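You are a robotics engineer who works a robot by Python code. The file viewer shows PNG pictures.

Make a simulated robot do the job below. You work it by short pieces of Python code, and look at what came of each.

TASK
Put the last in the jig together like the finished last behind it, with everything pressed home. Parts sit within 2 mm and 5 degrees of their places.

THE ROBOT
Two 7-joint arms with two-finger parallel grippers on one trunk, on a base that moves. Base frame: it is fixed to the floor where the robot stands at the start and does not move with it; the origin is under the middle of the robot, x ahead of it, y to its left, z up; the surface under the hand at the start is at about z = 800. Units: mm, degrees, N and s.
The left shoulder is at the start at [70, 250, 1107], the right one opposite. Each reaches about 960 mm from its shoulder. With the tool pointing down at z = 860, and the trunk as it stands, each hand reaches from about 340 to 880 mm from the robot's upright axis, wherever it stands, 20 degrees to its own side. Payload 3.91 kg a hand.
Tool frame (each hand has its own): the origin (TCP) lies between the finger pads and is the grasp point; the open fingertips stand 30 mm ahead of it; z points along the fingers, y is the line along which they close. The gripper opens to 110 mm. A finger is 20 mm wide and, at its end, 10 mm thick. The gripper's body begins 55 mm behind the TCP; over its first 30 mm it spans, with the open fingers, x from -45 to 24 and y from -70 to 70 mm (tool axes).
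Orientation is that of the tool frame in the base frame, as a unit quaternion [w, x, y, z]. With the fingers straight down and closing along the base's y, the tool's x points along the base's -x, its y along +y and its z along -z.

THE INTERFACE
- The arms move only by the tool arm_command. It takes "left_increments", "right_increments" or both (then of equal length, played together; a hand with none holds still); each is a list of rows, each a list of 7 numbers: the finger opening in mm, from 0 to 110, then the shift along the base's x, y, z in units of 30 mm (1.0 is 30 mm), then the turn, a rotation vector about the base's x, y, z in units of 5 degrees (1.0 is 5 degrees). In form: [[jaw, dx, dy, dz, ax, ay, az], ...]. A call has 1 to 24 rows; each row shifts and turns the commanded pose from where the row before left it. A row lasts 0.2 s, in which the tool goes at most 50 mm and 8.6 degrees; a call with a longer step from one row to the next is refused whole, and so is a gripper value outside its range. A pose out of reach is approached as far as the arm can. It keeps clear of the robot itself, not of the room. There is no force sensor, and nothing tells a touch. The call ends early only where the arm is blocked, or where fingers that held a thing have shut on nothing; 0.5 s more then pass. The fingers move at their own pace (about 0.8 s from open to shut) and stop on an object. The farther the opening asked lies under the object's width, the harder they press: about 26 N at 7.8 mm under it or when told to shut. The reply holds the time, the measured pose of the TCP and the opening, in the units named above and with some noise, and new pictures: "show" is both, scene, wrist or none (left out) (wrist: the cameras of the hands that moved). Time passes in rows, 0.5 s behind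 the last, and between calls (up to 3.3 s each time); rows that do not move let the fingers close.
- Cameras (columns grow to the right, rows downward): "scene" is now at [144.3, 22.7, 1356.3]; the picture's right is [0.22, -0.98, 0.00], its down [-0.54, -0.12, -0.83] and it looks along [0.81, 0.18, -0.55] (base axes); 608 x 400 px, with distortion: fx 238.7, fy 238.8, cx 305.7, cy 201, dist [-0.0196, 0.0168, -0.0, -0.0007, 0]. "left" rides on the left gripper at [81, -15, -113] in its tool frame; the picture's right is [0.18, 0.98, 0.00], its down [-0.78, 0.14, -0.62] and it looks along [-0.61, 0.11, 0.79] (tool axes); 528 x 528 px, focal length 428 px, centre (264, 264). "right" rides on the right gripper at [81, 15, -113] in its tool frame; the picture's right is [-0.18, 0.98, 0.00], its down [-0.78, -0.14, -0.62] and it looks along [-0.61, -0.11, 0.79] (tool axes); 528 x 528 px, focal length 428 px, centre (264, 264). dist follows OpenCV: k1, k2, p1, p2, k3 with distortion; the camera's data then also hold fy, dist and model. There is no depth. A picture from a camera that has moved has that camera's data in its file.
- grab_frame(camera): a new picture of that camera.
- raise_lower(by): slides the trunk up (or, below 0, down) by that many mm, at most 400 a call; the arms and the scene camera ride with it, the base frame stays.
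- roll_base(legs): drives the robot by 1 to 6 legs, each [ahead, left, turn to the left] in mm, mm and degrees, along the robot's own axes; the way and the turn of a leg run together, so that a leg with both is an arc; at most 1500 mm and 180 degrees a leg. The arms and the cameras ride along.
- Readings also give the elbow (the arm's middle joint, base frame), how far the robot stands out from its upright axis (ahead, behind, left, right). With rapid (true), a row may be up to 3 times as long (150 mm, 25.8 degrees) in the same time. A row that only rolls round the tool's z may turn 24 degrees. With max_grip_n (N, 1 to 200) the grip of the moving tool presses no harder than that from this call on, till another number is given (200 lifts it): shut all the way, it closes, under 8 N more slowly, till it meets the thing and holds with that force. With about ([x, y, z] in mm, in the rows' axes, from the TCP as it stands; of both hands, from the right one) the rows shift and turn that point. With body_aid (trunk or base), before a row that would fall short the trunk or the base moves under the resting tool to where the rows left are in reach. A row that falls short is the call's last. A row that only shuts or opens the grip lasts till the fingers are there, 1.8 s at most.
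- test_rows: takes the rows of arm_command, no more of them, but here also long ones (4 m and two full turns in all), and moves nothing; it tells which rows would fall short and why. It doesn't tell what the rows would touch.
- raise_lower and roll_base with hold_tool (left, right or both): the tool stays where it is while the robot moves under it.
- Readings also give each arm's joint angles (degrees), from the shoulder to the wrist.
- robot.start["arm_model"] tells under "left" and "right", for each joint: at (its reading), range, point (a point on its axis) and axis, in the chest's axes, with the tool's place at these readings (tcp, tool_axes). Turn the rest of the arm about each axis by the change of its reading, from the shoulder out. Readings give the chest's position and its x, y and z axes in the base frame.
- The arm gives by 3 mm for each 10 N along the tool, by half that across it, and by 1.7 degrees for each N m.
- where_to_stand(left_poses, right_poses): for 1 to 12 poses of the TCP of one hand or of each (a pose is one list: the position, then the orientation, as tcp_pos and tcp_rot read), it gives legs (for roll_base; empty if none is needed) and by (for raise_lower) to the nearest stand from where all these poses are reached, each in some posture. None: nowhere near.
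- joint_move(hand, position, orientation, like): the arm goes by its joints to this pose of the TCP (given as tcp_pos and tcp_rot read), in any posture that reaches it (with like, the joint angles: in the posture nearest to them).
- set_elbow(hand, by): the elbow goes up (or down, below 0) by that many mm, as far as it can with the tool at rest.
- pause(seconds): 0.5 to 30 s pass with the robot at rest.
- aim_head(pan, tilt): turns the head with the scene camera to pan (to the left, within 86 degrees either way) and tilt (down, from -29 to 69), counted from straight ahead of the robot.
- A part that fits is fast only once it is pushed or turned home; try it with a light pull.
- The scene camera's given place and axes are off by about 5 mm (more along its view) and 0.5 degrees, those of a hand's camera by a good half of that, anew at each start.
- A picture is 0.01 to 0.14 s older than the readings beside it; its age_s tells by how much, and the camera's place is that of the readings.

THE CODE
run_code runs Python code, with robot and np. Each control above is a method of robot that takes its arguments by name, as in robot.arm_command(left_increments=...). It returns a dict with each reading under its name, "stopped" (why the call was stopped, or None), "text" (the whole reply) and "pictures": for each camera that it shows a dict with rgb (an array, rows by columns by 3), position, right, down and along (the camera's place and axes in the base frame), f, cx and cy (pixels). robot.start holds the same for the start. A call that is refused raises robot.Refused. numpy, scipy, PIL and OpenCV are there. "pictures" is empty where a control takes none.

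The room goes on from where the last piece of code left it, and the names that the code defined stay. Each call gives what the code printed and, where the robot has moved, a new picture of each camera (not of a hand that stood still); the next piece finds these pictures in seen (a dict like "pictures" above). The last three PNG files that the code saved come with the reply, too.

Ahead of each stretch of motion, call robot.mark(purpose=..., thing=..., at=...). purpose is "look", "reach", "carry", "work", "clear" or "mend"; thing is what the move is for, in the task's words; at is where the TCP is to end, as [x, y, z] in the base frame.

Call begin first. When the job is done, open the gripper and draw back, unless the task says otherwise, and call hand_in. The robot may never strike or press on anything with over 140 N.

Request:
begin()

```text
The code runs in /workdir/runs/start0.
t: 0.0
left_tcp_pos: [452.9, 502.7, 1089.2]
left_tcp_rot: [0.0, 0.001, 1.0, 0.0]
left_finger_gap: 109.9
left_joint angles: [93.2, 81.4, -66.2, 107.9, 99.2, -115.3, 28.7]
left_elbow: [145.7, 643.8, 1120.7]
right_tcp_pos: [501.3, 6.0, 1125.7]
right_tcp_rot: [-0.001, 0.0, 1.0, -0.001]
right_finger_gap: 110.2
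right_joint angles: [96.4, 13.9, -65.5, 97.3, -79.9, 114.7, -93.1]
right_elbow: [460.2, -328.2, 1161.7]
trunk travel left (down, up): [-542.0, 398.0]
robot x, y, heading: [-1.4, -3.2, 0.2]
stands out: [548.0, 290.0, 717.0, 400.0]
chest position: [3.6, 1.7, 1106.6]
chest axes: [[1.0, 0.0, -0.0034], [0.0, 1.0, -0.0018], [0.0034, 0.0018, 1.0]]
head pan, tilt: [12.8, 33.2]
at 0 s; pictures: scene, right, left
```

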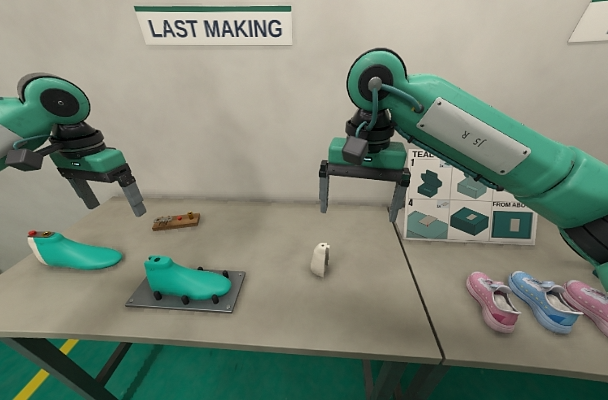

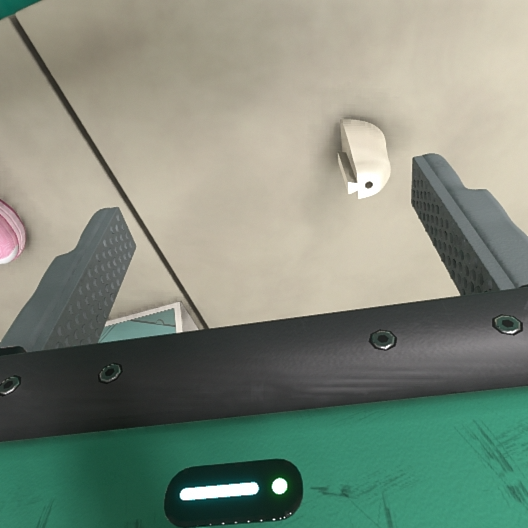

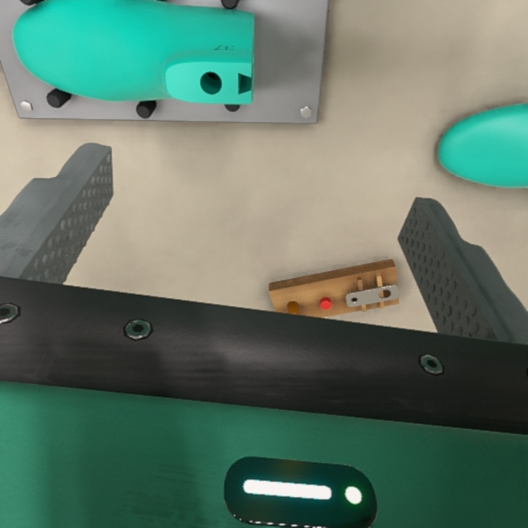

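```python
from PIL import Image
import cv2, os
print(os.getcwd())
S=robot.start
print(S.keys())
for k,p in S['pictures'].items():
    print(k,{a:(b if a!='rgb' else b.shape) for a,b in p.items()})
def crop(p,box,name,s=6):
    im=Image.fromarray(p['rgb'] if isinstance(p,dict) else p).crop(box)
    im=im.resize((im.width*s,im.height*s),Image.LANCZOS); im.save(name)
P=S['pictures']
crop(P['scene'],(10,195,260,325),'a.png',5)
crop(P['left'],(250,240,420,330),'b.png',7)
crop(P['right'],(310,100,420,220),'c.png',8)
print(S['arm_model'])
```

```text
/workdir/runs/start0
dict_keys(['stopped', 'text', 't', 'left_tcp_pos', 'left_tcp_rot', 'left_finger_gap', 'left_joint angles', 'left_elbow', 'right_tcp_pos', 'right_tcp_rot', 'right_finger_gap', 'right_joint angles', 'right_elbow', 'trunk travel left (down, up)', 'robot x, y, heading', 'stands out', 'chest position', 'chest axes', 'head pan, tilt', 'pictures', 'arm_model'])
scene {'position': array([ 144.3,   22.7, 1356.3]), 'right': array([ 0.2212, -0.9752,  0.001 ]), 'down': array([-0.537 , -0.1226, -0.8346]), 'along': array([ 0.814 ,  0.1841, -0.5509]), 'f': 238.7, 'cx': 305.7, 'cy': 201.0, 'fy': 238.8, 'dist': array([-0.0196,  0.0168, -0.    , -0.0007,  0.    ]), 'model': 'radial', 'age_s': 0.109, 'rgb': (400, 608, 3)}
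right {'position': array([ 420.8,   21.1, 1238.3]), 'right': array([ 0.1783,  0.984 , -0.0018]), 'down': array([ 0.7761, -0.1395,  0.6151]), 'along': array([ 0.605 , -0.1111, -0.7885]), 'f': 428.3, 'cx': 264.0, 'cy': 264.0, 'age_s': 0.116, 'rgb': (528, 528, 3)}
left {'position': array([ 374.4,  487.7, 1201. ]), 'right': array([-0.18  ,  0.9836,  0.002 ]), 'down': array([0.7764, 0.141 , 0.6143]), 'along': array([ 0.6039,  0.1122, -0.7891]), 'f': 428.3, 'cx': 264.0, 'cy': 264.0, 'age_s': 0.117, 'rgb': (528, 528, 3)}
{'left': {'at': [93.17, 81.42, -66.2, 107.9, 99.24, -115.27, 28.65], 'range': [[-66.0, 170.0], [-23.0, 147.0], [-147.0, 147.0], [2.0, 144.0], [-164.0, 164.0], [-115.0, 115.0], [-172.0, 172.0]], 'point': [[66.2, 172.4, 0.9], [66.2, 248.0, 1.0], [84.1, 366.7, 2.3], [143.4, 640.8, 14.3], [245.3, 607.3, 68.3], [444.3, 498.0, 176.6], [444.7, 498.1, 121.6]], 'axis': [[0.0, -1.0, -0.0018], [-0.0587, -0.0018, 0.9983], [-0.149, -0.9888, -0.0105], [0.452, -0.0586, -0.8901], [-0.7911, 0.4346, -0.4304], [-0.4793, -0.8776, -0.0052], [-0.0058, -0.0027, 1.0]], 'slides': [False, False, False, False, False, False, False], 'tcp': [445.4, 498.5, -13.4], 'tool_axes': [[-1.0, -0.0002, -0.0058], [-0.0003, 1.0, 0.0027], [0.0058, 0.0027, -1.0]]}, 'right': {'at': [96.37, 13.91, -65.53, 97.28, -79.86, 114.71, -93.08], 'range': [[-66.0, 170.0], [-23.0, 147.0], [-147.0, 147.0], [2.0, 144.0], [-164.0, 164.0], [-115.0, 115.0], [-172.0, 172.0]], 'point': [[66.2, -176.4, 0.3], [66.2, -252.0, 0.1], [181.9, -280.8, 13.4], [455.3, -330.6, 53.1], [480.4, -225.8, 106.2], [492.1, 2.2, 212.0], [492.4, 2.3, 157.0]], 'axis': [[0.0, -1.0, -0.0018], [0.1144, 0.0018, -0.9934], [0.9643, -0.2407, 0.1106], [-0.203, -0.4037, 0.8921], [0.0464, 0.9061, 0.4205], [-0.9985, 0.0538, -0.0056], [0.0058, 0.0025, -1.0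]], 'slides': [False, False, False, False, False, False, False], 'tcp': [493.2, 2.6, 22.0], 'tool_axes': [[-1.0, 0.0001, -0.0058], [0.0001, 1.0, 0.0025], [0.0058, 0.0025, -1.0]]}}
at 0 s; pictures: a.png, b.png, c.png
```

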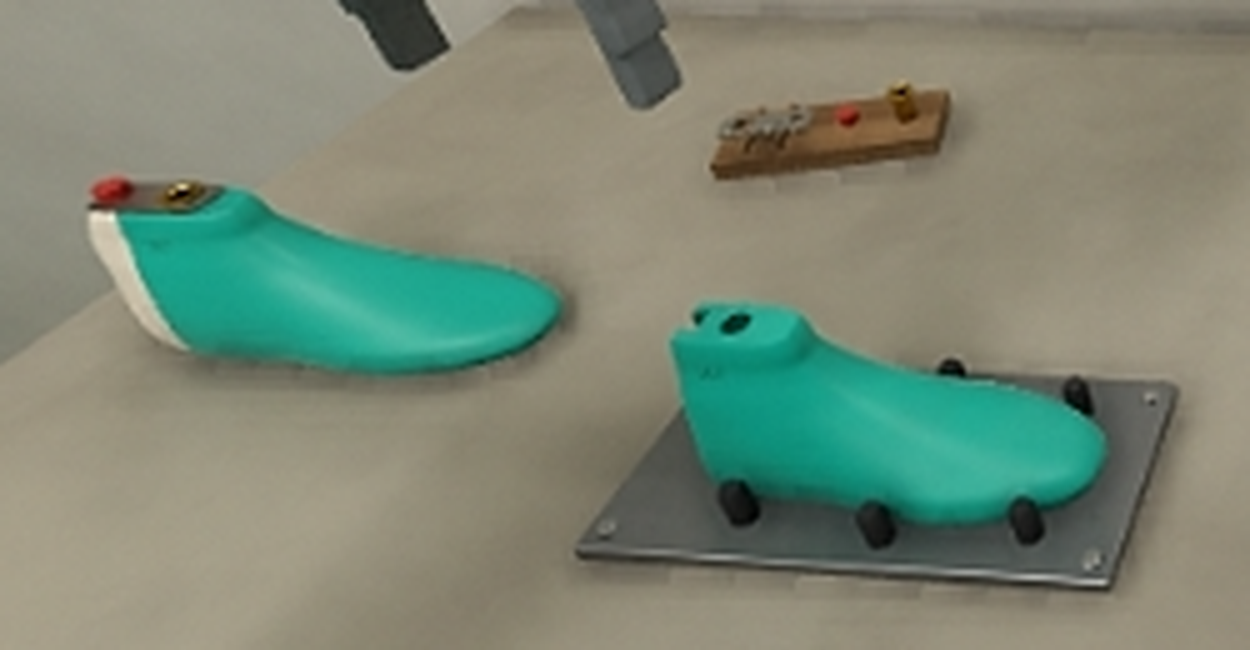

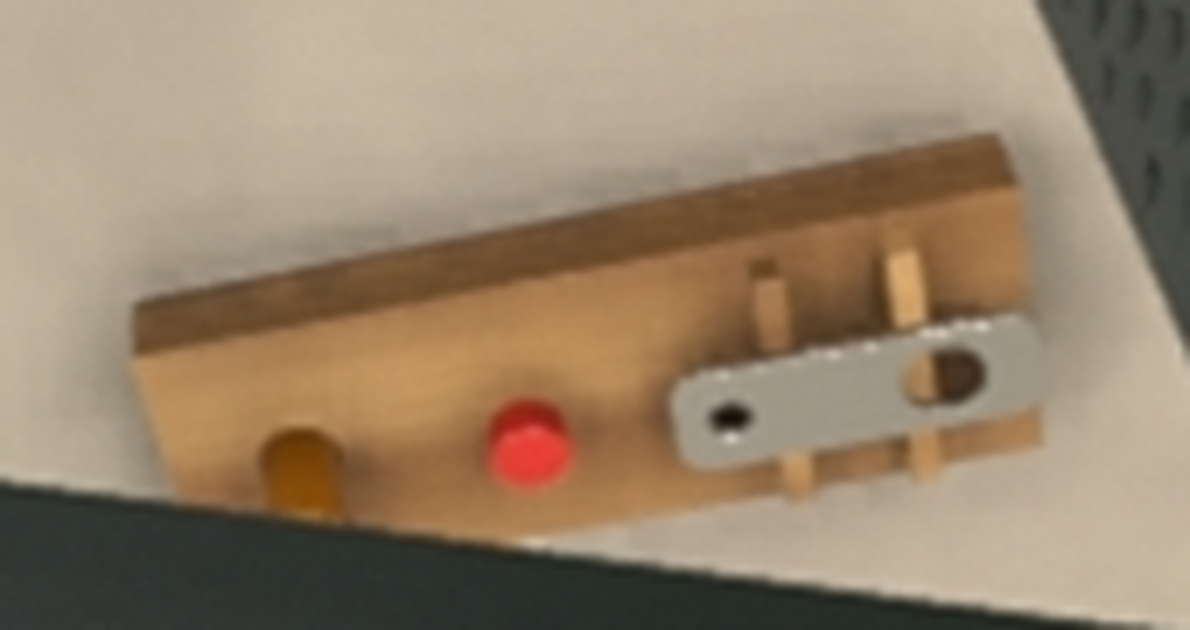

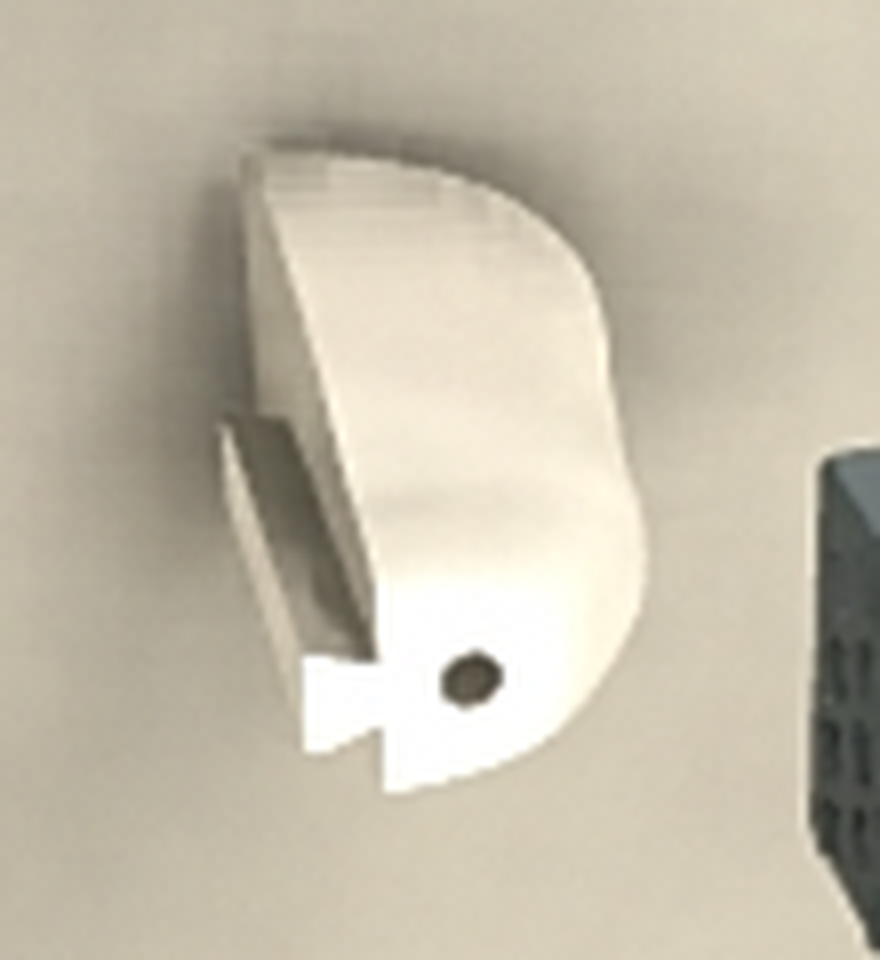

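```python
from scipy.spatial.transform import Rotation as Rot
np.set_printoptions(precision=2,suppress=True,linewidth=150)
def ray(p,u,v):
    if 'dist' in p:
        K=np.array([[p['f'],0,p['cx']],[0,p['fy'],p['cy']],[0,0,1]])
        x,y=cv2.undistortPoints(np.array([[[u,v]]],float),K,np.array(p['dist']))[0,0]
    else:
        x=(u-p['cx'])/p['f']; y=(v-p['cy'])/p['f']
    d=np.array(p['along'])+x*np.array(p['right'])+y*np.array(p['down'])
    return np.array(p['position'],float),d/np.linalg.norm(d)
def onz(p,u,v,z):
    o,d=ray(p,u,v); return o+d*(z-o[2])/d[2]
def proj(p,X):
    X=np.atleast_2d(np.array(X,float))-p['position']
    z=X@p['along']; x=X@p['right']/z; y=X@p['down']/z
    if 'dist' in p:
        k1,k2,p1,p2,k3=p['dist']; r2=x*x+y*y; c=1+k1*r2+k2*r2**2+k3*r2**3
        x,y=x*c+2*p1*x*y+p2*(r2+2*x*x), y*c+p1*(r2+2*y*y)+2*p2*x*y
    return np.stack([p['cx']+p['f']*x,p['cy']+p.get('fy',p['f'])*y],-1)
def tri(obs):
    A=np.zeros((3,3));b=np.zeros(3)
    for p,u,v in obs:
        o,d=ray(p,u,v);M=np.eye(3)-np.outer(d,d);A+=M;b+=M@o
    X=np.linalg.solve(A,b)
    return X,[ (proj(p,X)[0]-[u,v]).round(1).tolist() for p,u,v in obs]
from PIL import ImageDraw
def view(p,box,name,s=6,step=10,pts=None,gamma=1.0,lines=None):
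    a=p['rgb'] if isinstance(p,dict) else p
    if gamma!=1: a=(255*(a/255.)**gamma)
    im=Image.fromarray(np.clip(a,0,255).astype(np.uint8)).crop(box)
    im=im.resize((im.width*s,im.height*s),Image.BICUBIC)
    d=ImageDraw.Draw(im)
    f=lambda u,v:((u-box[0]+.5)*s,(v-box[1]+.5)*s)
    for u in range(-(-box[0]//step)*step,box[2],step):
        x=f(u,0)[0]; d.line([x,0,x,8],fill=(255,255,0)); d.text((x+2,8),str(u),fill=(255,0,255))
        for v in range(-(-box[1]//step)*step,box[3],step):
            y=f(0,v)[1]; d.ellipse([x-1,y-1,x+1,y+1],fill=(255,0,255))
    for v in range(-(-box[1]//step)*step,box[3],step):
        y=f(0,v)[1]; d.line([0,y,8,y],fill=(255,255,0)); d.text((10,y-5),str(v),fill=(255,0,255))
    if pts is not None:
        for u,v in pts:
            x,y=f(u,v); d.line([x-5,y,x+5,y],fill=(255,0,0)); d.line([x,y-5,x,y+5],fill=(255,0,0))
    if lines is not None:
        for L in lines:
            d.line([f(u,v) for u,v in L],fill=(255,0,0))
    im.save(name)
def avg(cam,n=6):
    fs=[robot.grab_frame(camera=cam) for i in range(n)]
    ps=[f['pictures'][cam] for f in fs]
    p=dict(ps[-1])
    p['rgb']=np.mean([q['rgb'].astype(float) for q in ps],0)
    for k in ['position','right','down','along']:
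        p[k]=np.mean([q[k] for q in ps],0)
    p['all']=ps; p['last']=fs[-1]
    return p
L0=avg('left');R0=avg('right');S0=avg('scene')
print(L0['last']['text'])
for q in L0['all']: print(q['position'],q['along'])
view(L0,(0,0,340,140),'a.png',4,20)
view(L0,(150,30,280,125),'b.png',9,10)
view(S0,(15,215,135,285),'c.png',10,10)
```

```text
taken
[ 374.4  487.7 1201. ] [ 0.6   0.11 -0.79]
[ 374.4  487.7 1201. ] [ 0.6   0.11 -0.79]
[ 374.4  487.7 1201. ] [ 0.6   0.11 -0.79]
[ 374.4  487.7 1201. ] [ 0.6   0.11 -0.79]
[ 374.4  487.7 1201. ] [ 0.6   0.11 -0.79]
[ 374.4  487.7 1201. ] [ 0.6   0.11 -0.79]
at 0 s; pictures: a.png, b.png, c.png
```

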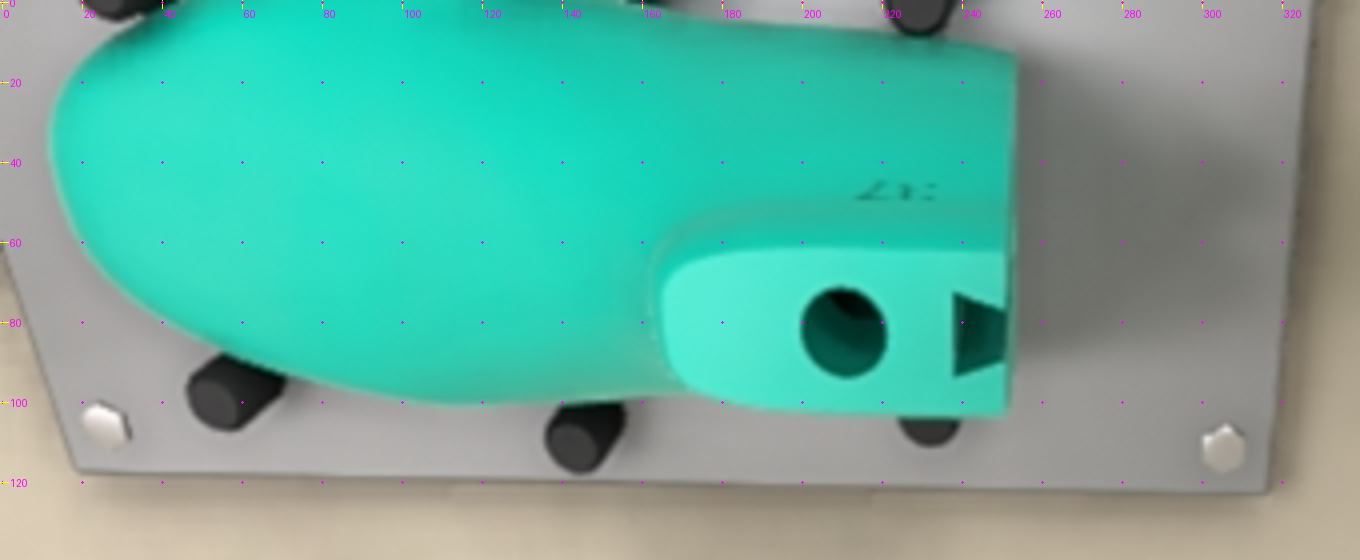

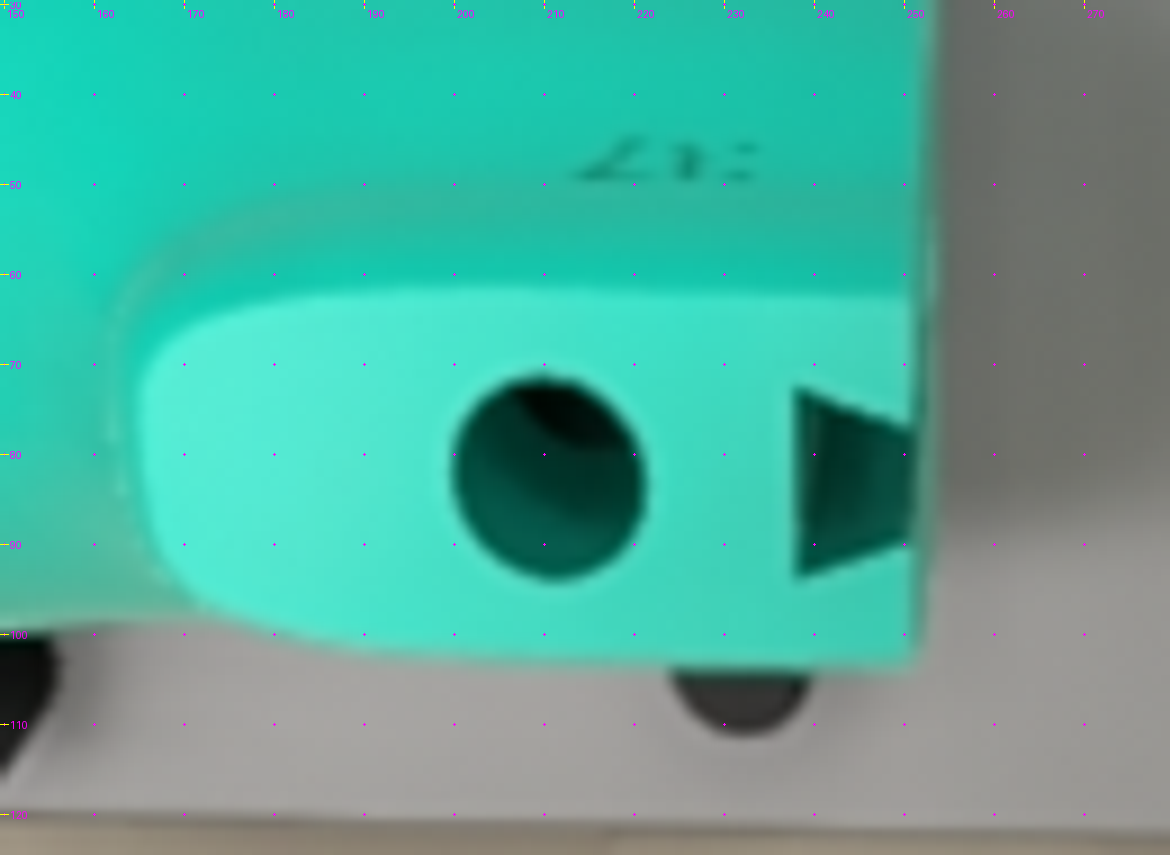

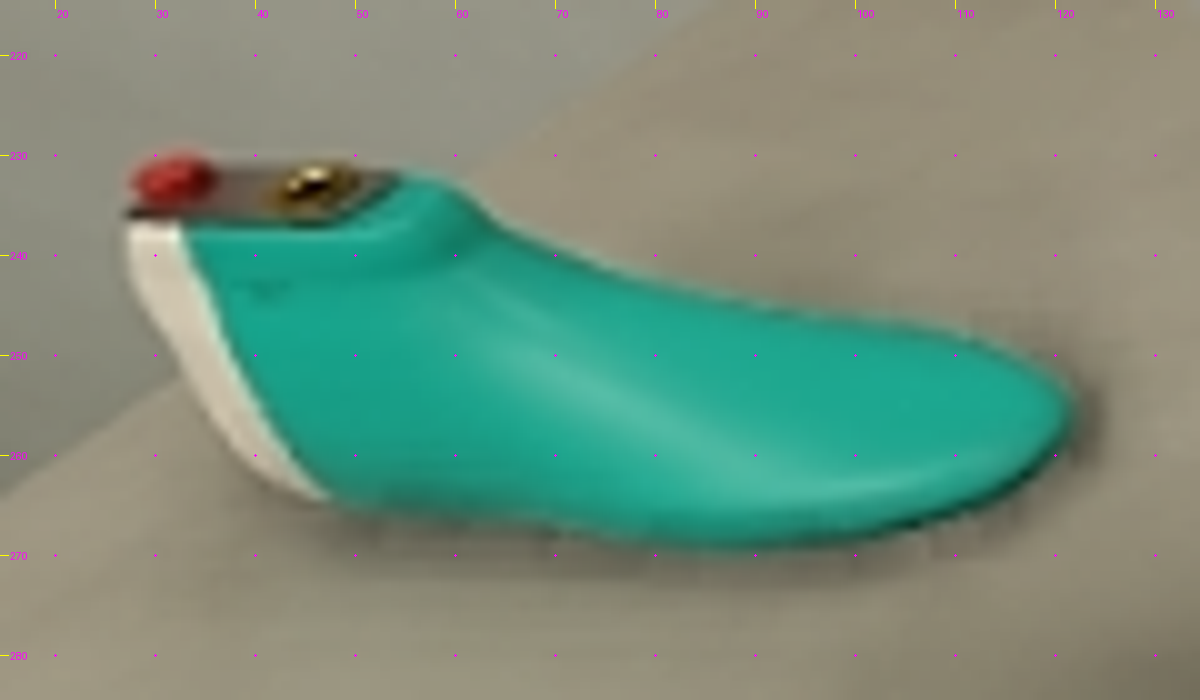

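```python
view(S0,(120,245,250,320),'a.png',10,10)
view(S0,(145,203,210,238),'b.png',16,5)
view(S0,(295,232,345,287),'c.png',16,5)
```

```text
at 0 s; pictures: a.png, b.png, c.png
```

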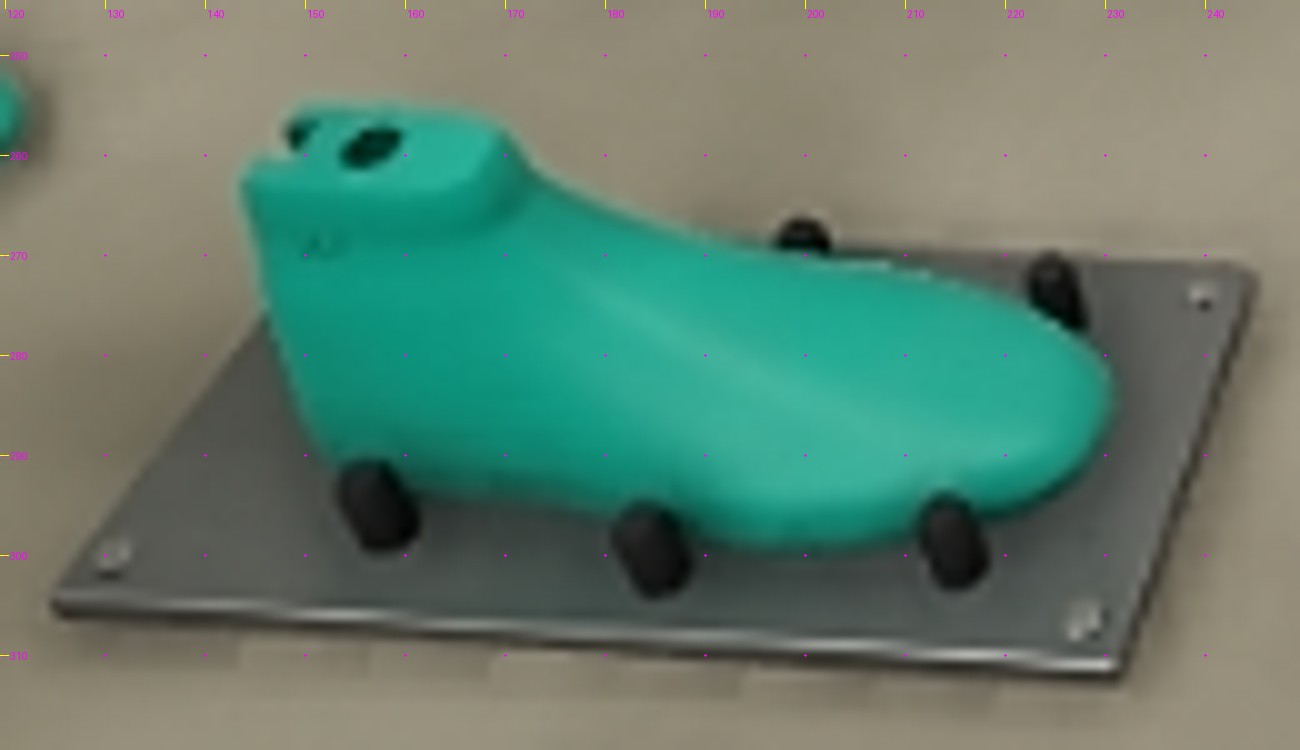

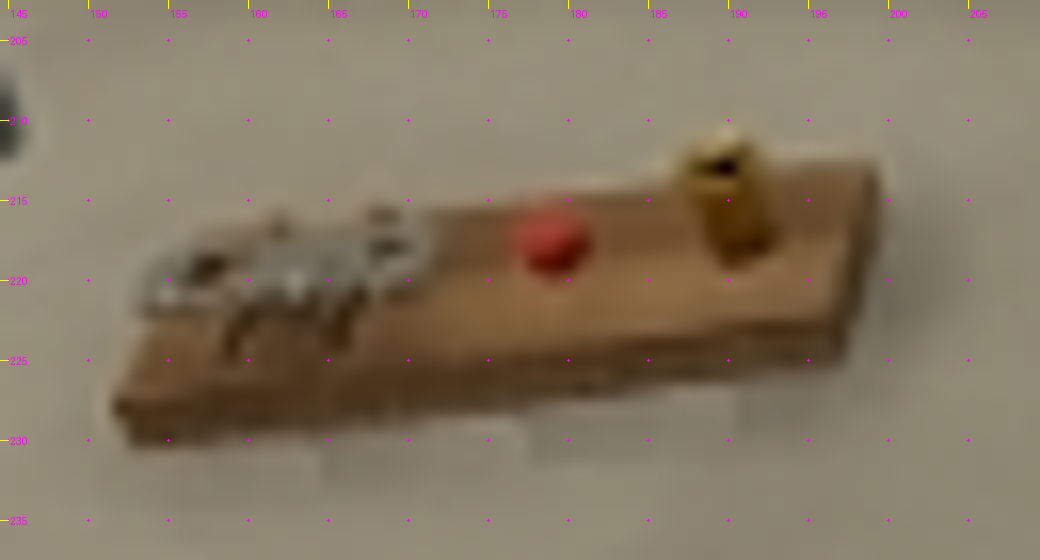

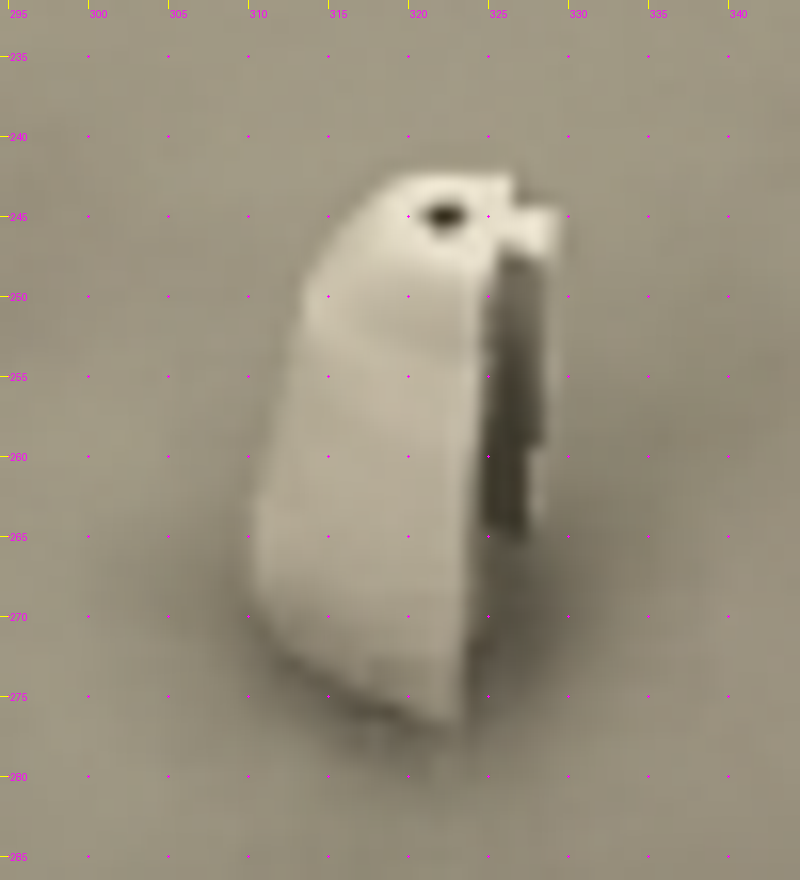

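```python
view(R0,(320,110,410,210),'a.png',10,10,gamma=2.5)
view(L0,(260,250,410,325),'b.png',9,10)
```

```text
at 0 s; pictures: a.png, b.png
```

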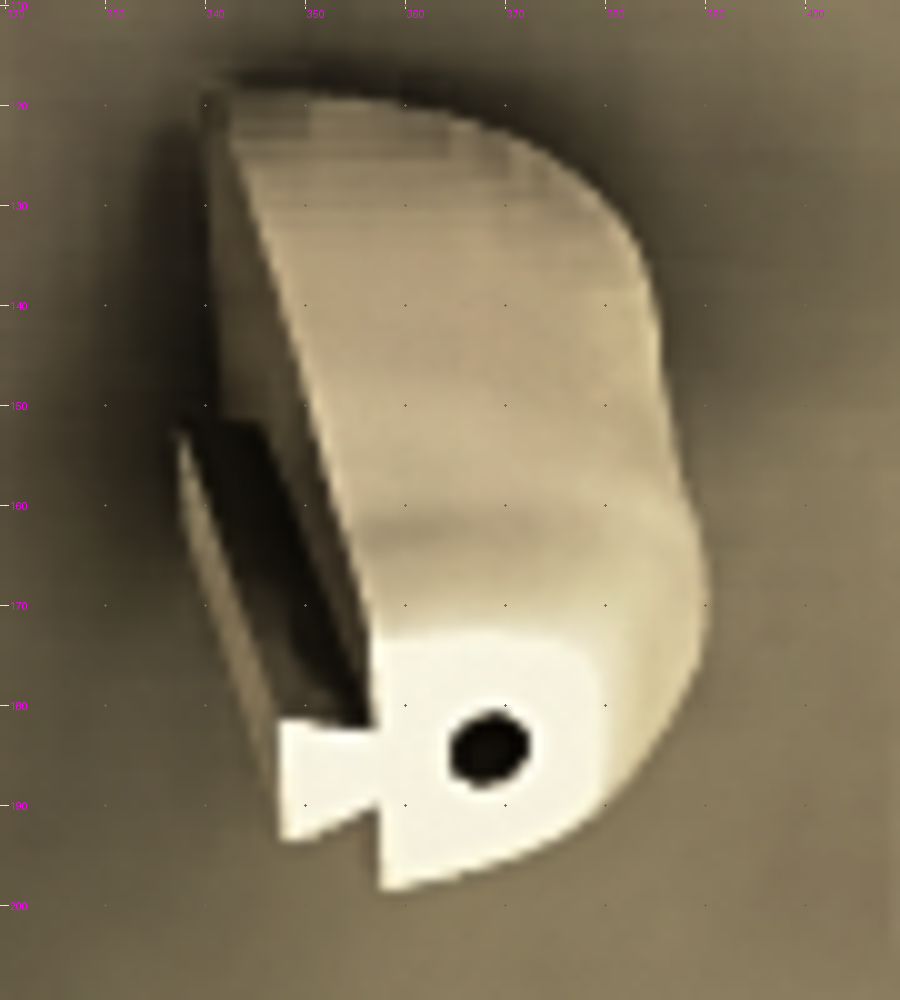

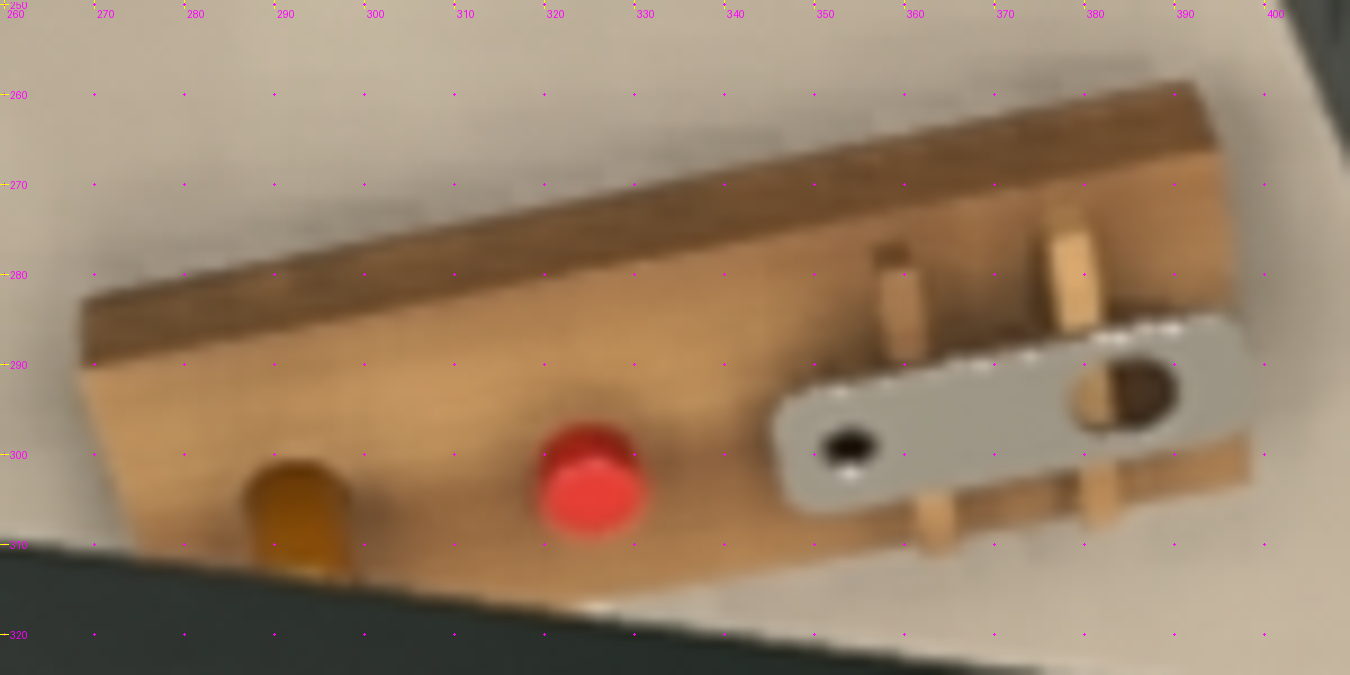

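```python
print('fore hole',tri([(L0,210.5,82.6),(S0,156.6,259.2)]))
print('jig bolt far right',tri([(L0,26,105.8),(S0,239.8,273.8)]))
print('jig corner far right',tri([(L0,18.5,117.5),(S0,245,271)]))
print('heel hole',tri([(R0,368.4,184.3),(S0,322.3,245)]))
print('heel corner',tri([(R0,357.5,198.5),(S0,326.6,242.2)]))
print('heel bottom',tri([(R0,341,118.5),(S0,323,277)]))
print('pin top',tri([(L0,325.3,304.5),(S0,178.7,217)]))
print('plate small',tri([(L0,354,299.2),(S0,168.6,218)]))
print('plate big',tri([(L0,384.3,293.4),(S0,158,219.1)]))
print('rack c1 bottom',tri([(L0,268.5,282.8),(S0,197.3,225.3)]))
print('rack c2 bottom',tri([(L0,392,258.5),(S0,152.7,230.7)]))
print('rack c2 top',tri([(L0,395.3,266.2),(S0,151.4,227.5)]))
for z in [870,880,890]:
    print(z,[onz(L0,u,v,z) for u,v in [(210.5,82.6),(237.8,72.4),(238,94),(251,77),(250.7,89.6),(251,62.5),(251,103.5)]])
    print(z,[onz(R0,u,v,z-8) for u,v in [(368.4,184.3),(347.4,181.3),(347.7,194),(357,182.4),(357.3,189.7),(356.6,173.5),(357.5,198.5)]])
```

```text
fore hole (array([457.36, 467.69, 917.23]), [[-1.9, 3.7], [-0.9, 0.9]])
jig bolt far right (array([535.48, 301.97, 815.74]), [[-1.2, 3.1], [-0.6, 1.0]])
jig corner far right (array([548.67, 292.7 , 814.13]), [[-1.3, 3.4], [-0.6, 1.1]])
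heel hole (array([602.46,  79.12, 913.54]), [[2.9, 0.0], [0.8, 0.3]])
heel corner (array([612.93,  69.26, 916.02]), [[3.0, -0.0], [0.9, 0.3]])
heel bottom (array([578.27,  70.17, 817.89]), [[1.4, -0.1], [0.5, 0.2]])
pin top (array([709.14, 622.6 , 831.19]), [[-1.0, 3.0], [-0.5, 1.0]])
plate small (array([694.17, 652.89, 832.4 ]), [[-1.2, 3.3], [-0.6, 1.1]])
plate big (array([678.23, 683.68, 833.93]), [[-1.5, 3.5], [-0.8, 1.1]])
rack c1 bottom (array([709.38, 554.23, 805.19]), [[-0.9, 2.8], [-0.5, 0.9]])
rack c2 bottom (array([644.35, 686.44, 809.02]), [[-1.5, 2.7], [-0.8, 0.9]])
rack c2 top (array([645.51, 687.48, 822.08]), [[-1.6, 3.0], [-0.8, 0.9]])
870 [array([468.24, 465.5 , 870.  ]), array([457.64, 484.26, 870.  ]), array([472.66, 486.59, 870.  ]), array([459.04, 494.21, 870.  ]), array([467.83, 495.42, 870.  ]), array([449.34, 492.62, 870.  ]), array([477.79, 497.28, 870.  ])]
870 [array([630.75,  85.54, 862.  ]), array([623.9 ,  65.65, 862.  ]), array([637.85,  65.1 , 862.  ]), array([626.73,  74.73, 862.  ]), array([634.75,  74.65, 862.  ]), array([617.19,  74.8 , 862.  ]), array([644.64,  74.39, 862.  ])]
880 [array([465.41, 466.17, 880.  ]), array([455.13, 484.37, 880.  ]), array([469.69, 486.62, 880.  ]), array([456.48, 494.01, 880.  ]), array([465.  , 495.19, 880.  ]), array([447.07, 492.47, 880.  ]), array([474.67, 496.99, 880.  ])]
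880 [array([625.17,  83.83, 872.  ]), array([618.5 ,  64.46, 872.  ]), array([632.08,  63.93, 872.  ]), array([621.26,  73.31, 872.  ]), array([629.07,  73.23, 872.  ]), array([611.97,  73.37, 872.  ]), array([638.7 ,  72.98, 872.  ])]
890 [array([462.57, 466.84, 890.  ]), array([452.61, 484.47, 890.  ]), array([466.72, 486.65, 890.  ]), array([453.93, 493.81, 890.  ]), array([462.18, 494.95, 890.  ]), array([444.81, 492.32, 890.  ]), array([471.55, 496.7 , 890.  ])]
890 [array([619.59,  82.12, 882.  ]), array([613.1 ,  63.28, 882.  ]), array([626.32,  62.76, 882.  ]), array([615.79,  71.88, 882.  ]), array([623.38,  71.81, 882.  ]), array([606.76,  71.94, 882.  ]), array([632.75,  71.56, 882.  ])]
at 0 s; pictures: none, as the robot has not moved
```

```python
def Rdown(yaw):  # yaw: turn about base z from start orientation
    return Rot.from_euler('z',yaw,degrees=True)*Rot.from_quat([0,1,0,0])
def wq(R):
    q=R.as_quat(); return [float(q[3]),float(q[0]),float(q[1]),float(q[2])]
def fromwq(q): return Rot.from_quat([q[1],q[2],q[3],q[0]])
print([onz(S0,u,v,805) for u,v in [(2,335),(200,347),(440,359),(112,196),(380,204)]])
print('finished',onz(S0,32,232,912),onz(S0,46,233,907),onz(S0,121,255,820))
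lp=[[686,668,855]+wq(Rdown(-63)),[456,485,945]+wq(Rdown(99)),[725,590,870]+wq(Rdown(27)),[456,470,960]+wq(Rdown(27))]
rp=[[602,79,915]+wq(Rdown(88)),[455,505,925]+wq(Rdown(99)),[455,505,1010]+wq(Rdown(99))]
print(robot.where_to_stand(left_poses=lp,right_poses=rp)['text'])
print(robot.where_to_stand(left_poses=lp+rp)['text'])
```

```text
[array([277.75, 747.95, 805.  ]), array([344.07, 303.68, 805.  ]), array([ 434.39, -201.64,  805.  ]), array([ 810.09, 1035.31,  805.  ]), array([1005.26,  -96.9 ,  805.  ])]
finished [475.87 884.63 912.  ] [484.34 852.57 907.  ] [520.64 683.85 820.  ]
legs: [[75.0, 225.0, 0.0]]
by: 0.0
legs: [[75.0, 75.0, 0.0], [0.0, 0.0, -15.0]]
by: 0.0
at 0 s; pictures: scene
```

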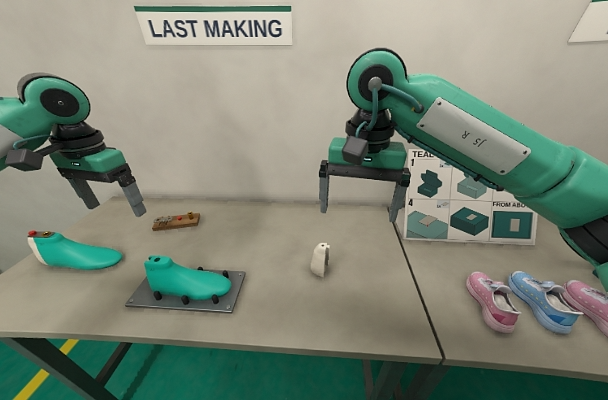

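```python
robot.mark(purpose="look",thing="the jig and the floor beside the robot",at=[452.9,502.7,1089.2])
r=robot.aim_head(pan=40,tilt=55)
print(r['text'])
S1=avg('scene')
view(S1,(0,0,608,400),'a.png',2,50)
```

```text
t: 1.3
left_tcp_pos: [453.4, 502.6, 1088.9]
left_tcp_rot: [0.0, 0.001, 1.0, 0.0]
left_finger_gap: 109.9
left_joint angles: [93.1, 81.4, -66.2, 107.8, 99.3, -115.3, 28.6]
left_elbow: [148.7, 643.5, 1118.5]
right_tcp_pos: [501.8, 6.0, 1125.9]
right_tcp_rot: [-0.001, 0.0, 1.0, -0.001]
right_finger_gap: 110.2
right_joint angles: [96.4, 13.9, -65.5, 97.1, -79.8, 114.8, -93.2]
right_elbow: [460.0, -327.8, 1160.9]
trunk travel left (down, up): [-542.0, 398.0]
robot x, y, heading: [-1.4, -3.2, 0.2]
stands out: [548.0, 290.0, 717.0, 399.0]
chest position: [3.6, 1.7, 1106.6]
chest axes: [[1.0, 0.0, -0.0034], [0.0, 1.0, -0.0018], [0.0034, 0.0018, 1.0]]
head pan, tilt: [39.9, 54.9]
at 1 s; pictures: scene, a.png
```

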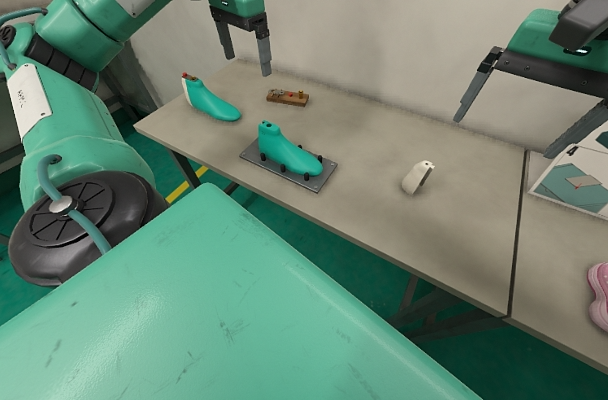

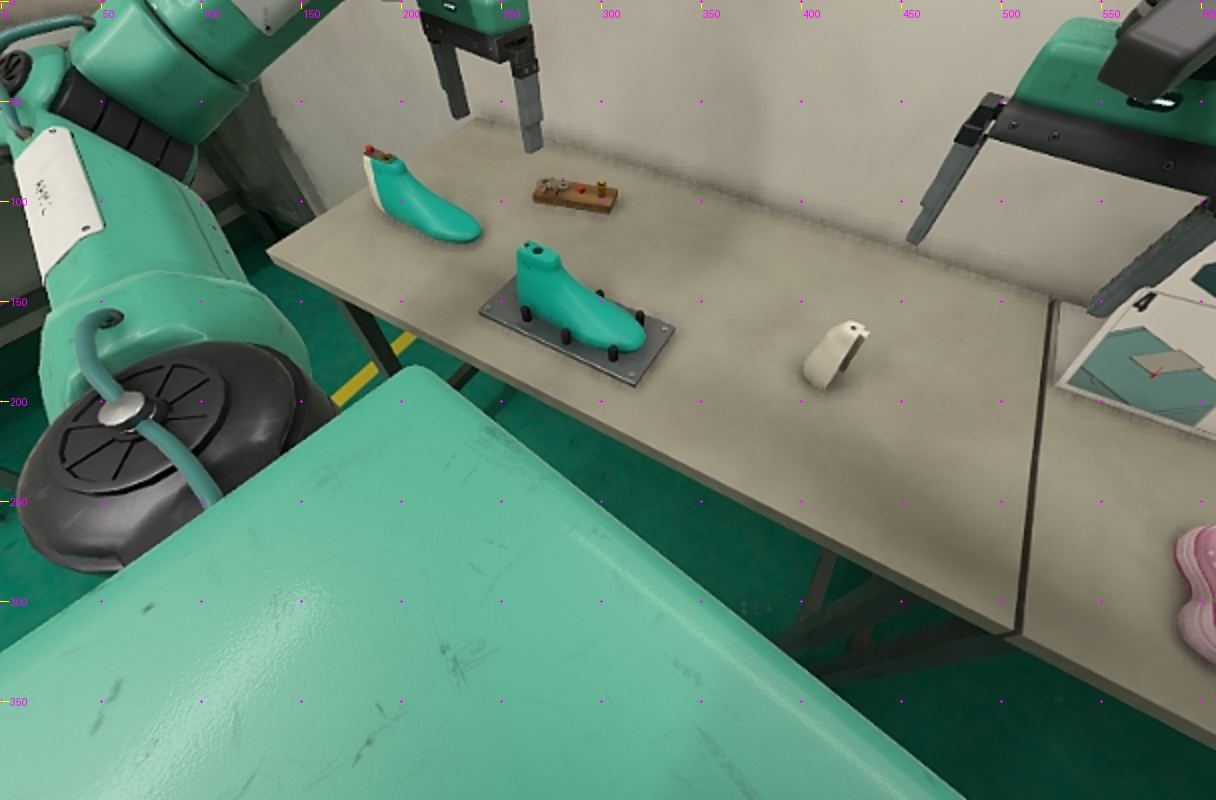

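```python
ST={'r':r}
CMD={h:[np.array(r[h+'_tcp_pos'],float),fromwq(r[h+'_tcp_rot']),110.] for h in ['left','right']}
def ease(n,a=0.3):
    t=(np.arange(n)+.5)/n
    v=np.minimum(1,np.minimum(t,1-t)/a); v=np.sin(v*np.pi/2)
    return np.r_[0,np.cumsum(v)/v.sum()]
def plan(h,pos,R=None,jaw=None,via=None,vmax=42,wmax=8.0,n=None,dyaw=None,jaw_ramp=False):
    p0,R0_,j0=CMD[h]; pos=np.array(pos,float)
    if dyaw is not None: rv=np.array([0,0,dyaw],float)
    elif R is None: rv=np.zeros(3)
    else: rv=np.degrees((R*R0_.inv()).as_rotvec())
    ctrl=[p0]+[np.array(v,float) for v in (via or [])]+[pos]
    from scipy.special import comb
    tt=np.linspace(0,1,400); m=len(ctrl)-1
    C=sum(comb(m,i)*(tt**i*(1-tt)**(m-i))[:,None]*ctrl[i] for i in range(m+1))
    s=np.r_[0,np.cumsum(np.linalg.norm(np.diff(C,axis=0),axis=1))]; Ln=s[-1]
    if n is None:
        n=1
        while np.diff(ease(n)).max()*max(Ln/vmax,np.linalg.norm(rv)/wmax)>1: n+=1
    e=ease(n)
    Pp=np.stack([np.interp(e*Ln,s,C[:,k]) for k in range(3)],1) if Ln>1e-9 else np.tile(p0,(n+1,1))
    j=j0 if jaw is None else jaw
    return [[float(j)]+list(map(float,(Pp[i+1]-Pp[i])/30))+list(map(float,rv*(e[i+1]-e[i])/5)) for i in range(n)]
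def yawof(R):
    x=R.apply([1,0,0]); return (np.degrees(np.arctan2(x[1],x[0]))-180+180)%360-180
def report(r,h='left'):
    R=fromwq(r[h+'_tcp_rot'])
    print('t',r['t'],h,'pos',r[h+'_tcp_pos'],'cmd',CMD[h][0],'err',np.array(r[h+'_tcp_pos'])-CMD[h][0],'yaw %.2f'%yawof(R),'roterr',np.degrees((R*CMD[h][1].inv()).as_rotvec()),'gap',r[h+'_finger_gap'],'stopped',r['stopped'])
    print('  joints',r[h+'_joint angles'],'chest',r['chest position'],'elbow',r[h+'_elbow'])
def run(left=None,right=None,**kw):
    a={}
    if left and right:
        n=max(len(left),len(right))
        left=left+[[left[-1][0]]+[0]*6]*(n-len(left)); right=right+[[right[-1][0]]+[0]*6]*(n-len(right))
    if left: a['left_increments']=left
    if right: a['right_increments']=right
    r=robot.arm_command(**a,**kw); ST['r']=r
    for h,rows in (('left',left),('right',right)):
        if rows:
            for w in rows:
                CMD[h][0]=CMD[h][0]+30*np.array(w[1:4]); CMD[h][1]=Rot.from_rotvec(np.radians(5*np.array(w[4:7])))*CMD[h][1]; CMD[h][2]=w[0]
            report(r,h)
    if r['stopped']: print(r['text'])
    return r
lr=plan('left',[603,82,1010],dyaw=89,jaw=70)
rr=plan('right',[480,-190,1115])
print(len(lr),len(rr))
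rr2=rr+[[110,0,0,0,0,0,0]]*(len(lr)-len(rr))
print(robot.test_rows(left_increments=lr,right_increments=rr2)['text'])
view(S1,(390,150,445,205),'a.png',16,5)
view(S1,(170,60,320,130),'b.png',9,10)
```

```text
15 6
every row is in reach
at 1 s; pictures: scene, a.png, b.png
```

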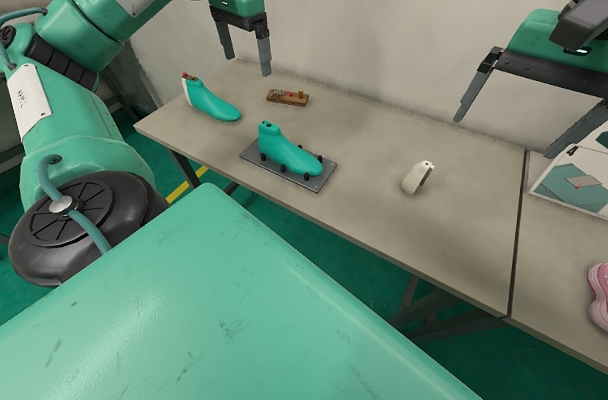

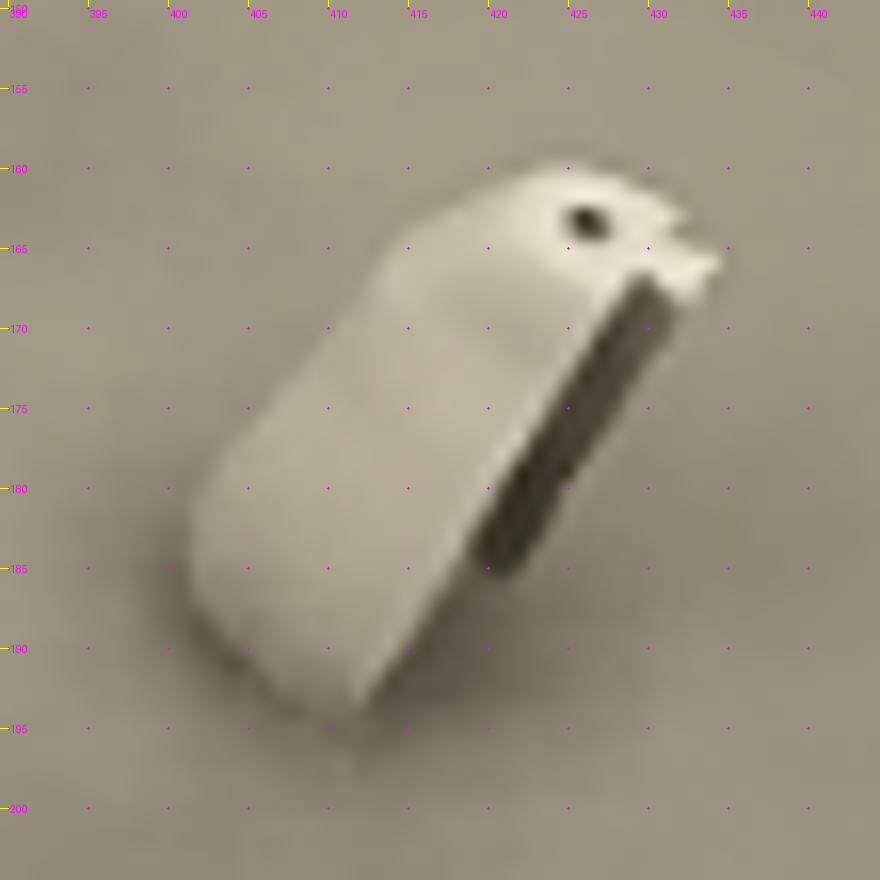

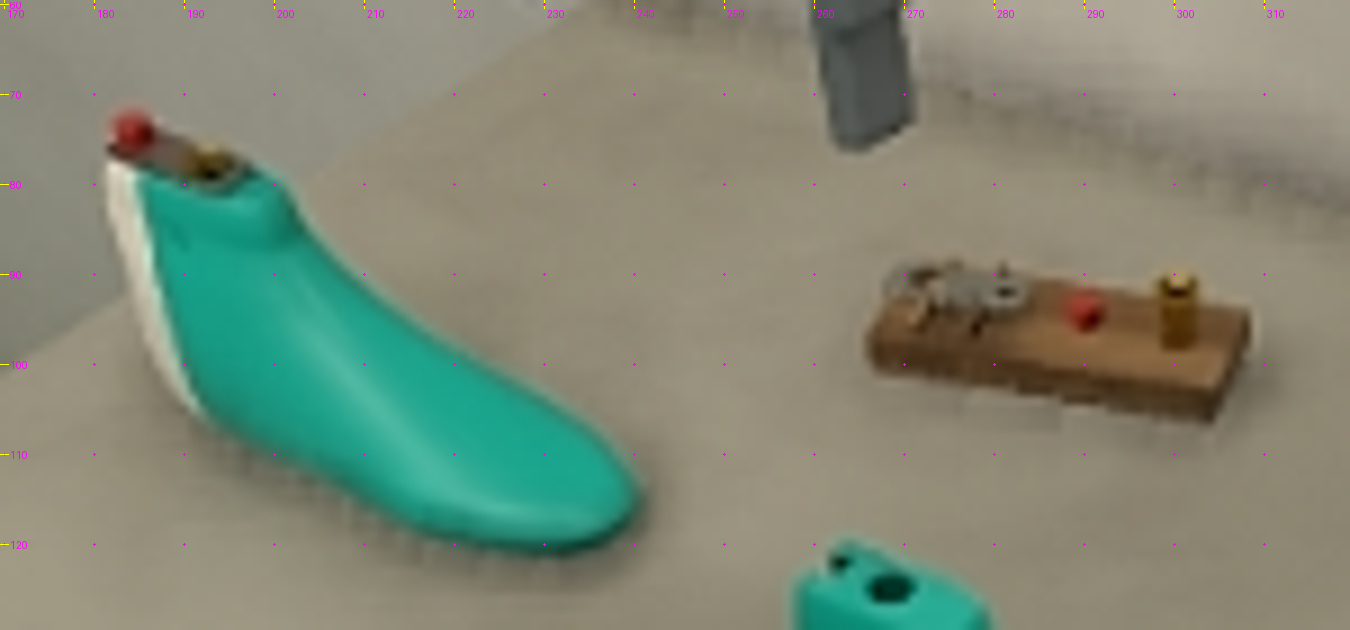

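```python
robot.mark(purpose="reach",thing="heel of the last",at=[607,81,910])
lr=plan('left',[607,81,1000],dyaw=89,jaw=70,n=16)
rr=plan('right',[480,-190,1115],n=8)
r=run(lr,rr)
L1=avg('left')
view(L1,(0,0,528,528),'a.png',2,50)
```

```text
t 5.7 left pos [605.9, 78.4, 1000.8] cmd [ 607.   81. 1000.] err [-1.1 -2.6  0.8] yaw 89.03 roterr [0.16 0.16 0.14] gap 69.9 stopped None
  joints [93.6, 25.7, -81.8, 91.8, 93.5, -99.7, 155.8] chest [5.3, 0.1, 1103.6] elbow [435.4, 404.9, 1130.8]
t 5.7 right pos [475.7, -192.0, 1115.6] cmd [ 480. -190. 1115.] err [-4.3 -2.   0.6] yaw 0.00 roterr [ 0.11 -0.   -0.  ] gap 110.2 stopped None
  joints [112.0, 46.0, -83.8, 113.9, -66.7, 103.4, -108.5] chest [5.3, 0.1, 1103.6] elbow [338.3, -522.1, 1215.0]
at 6 s; pictures: scene, right, left, a.png
```

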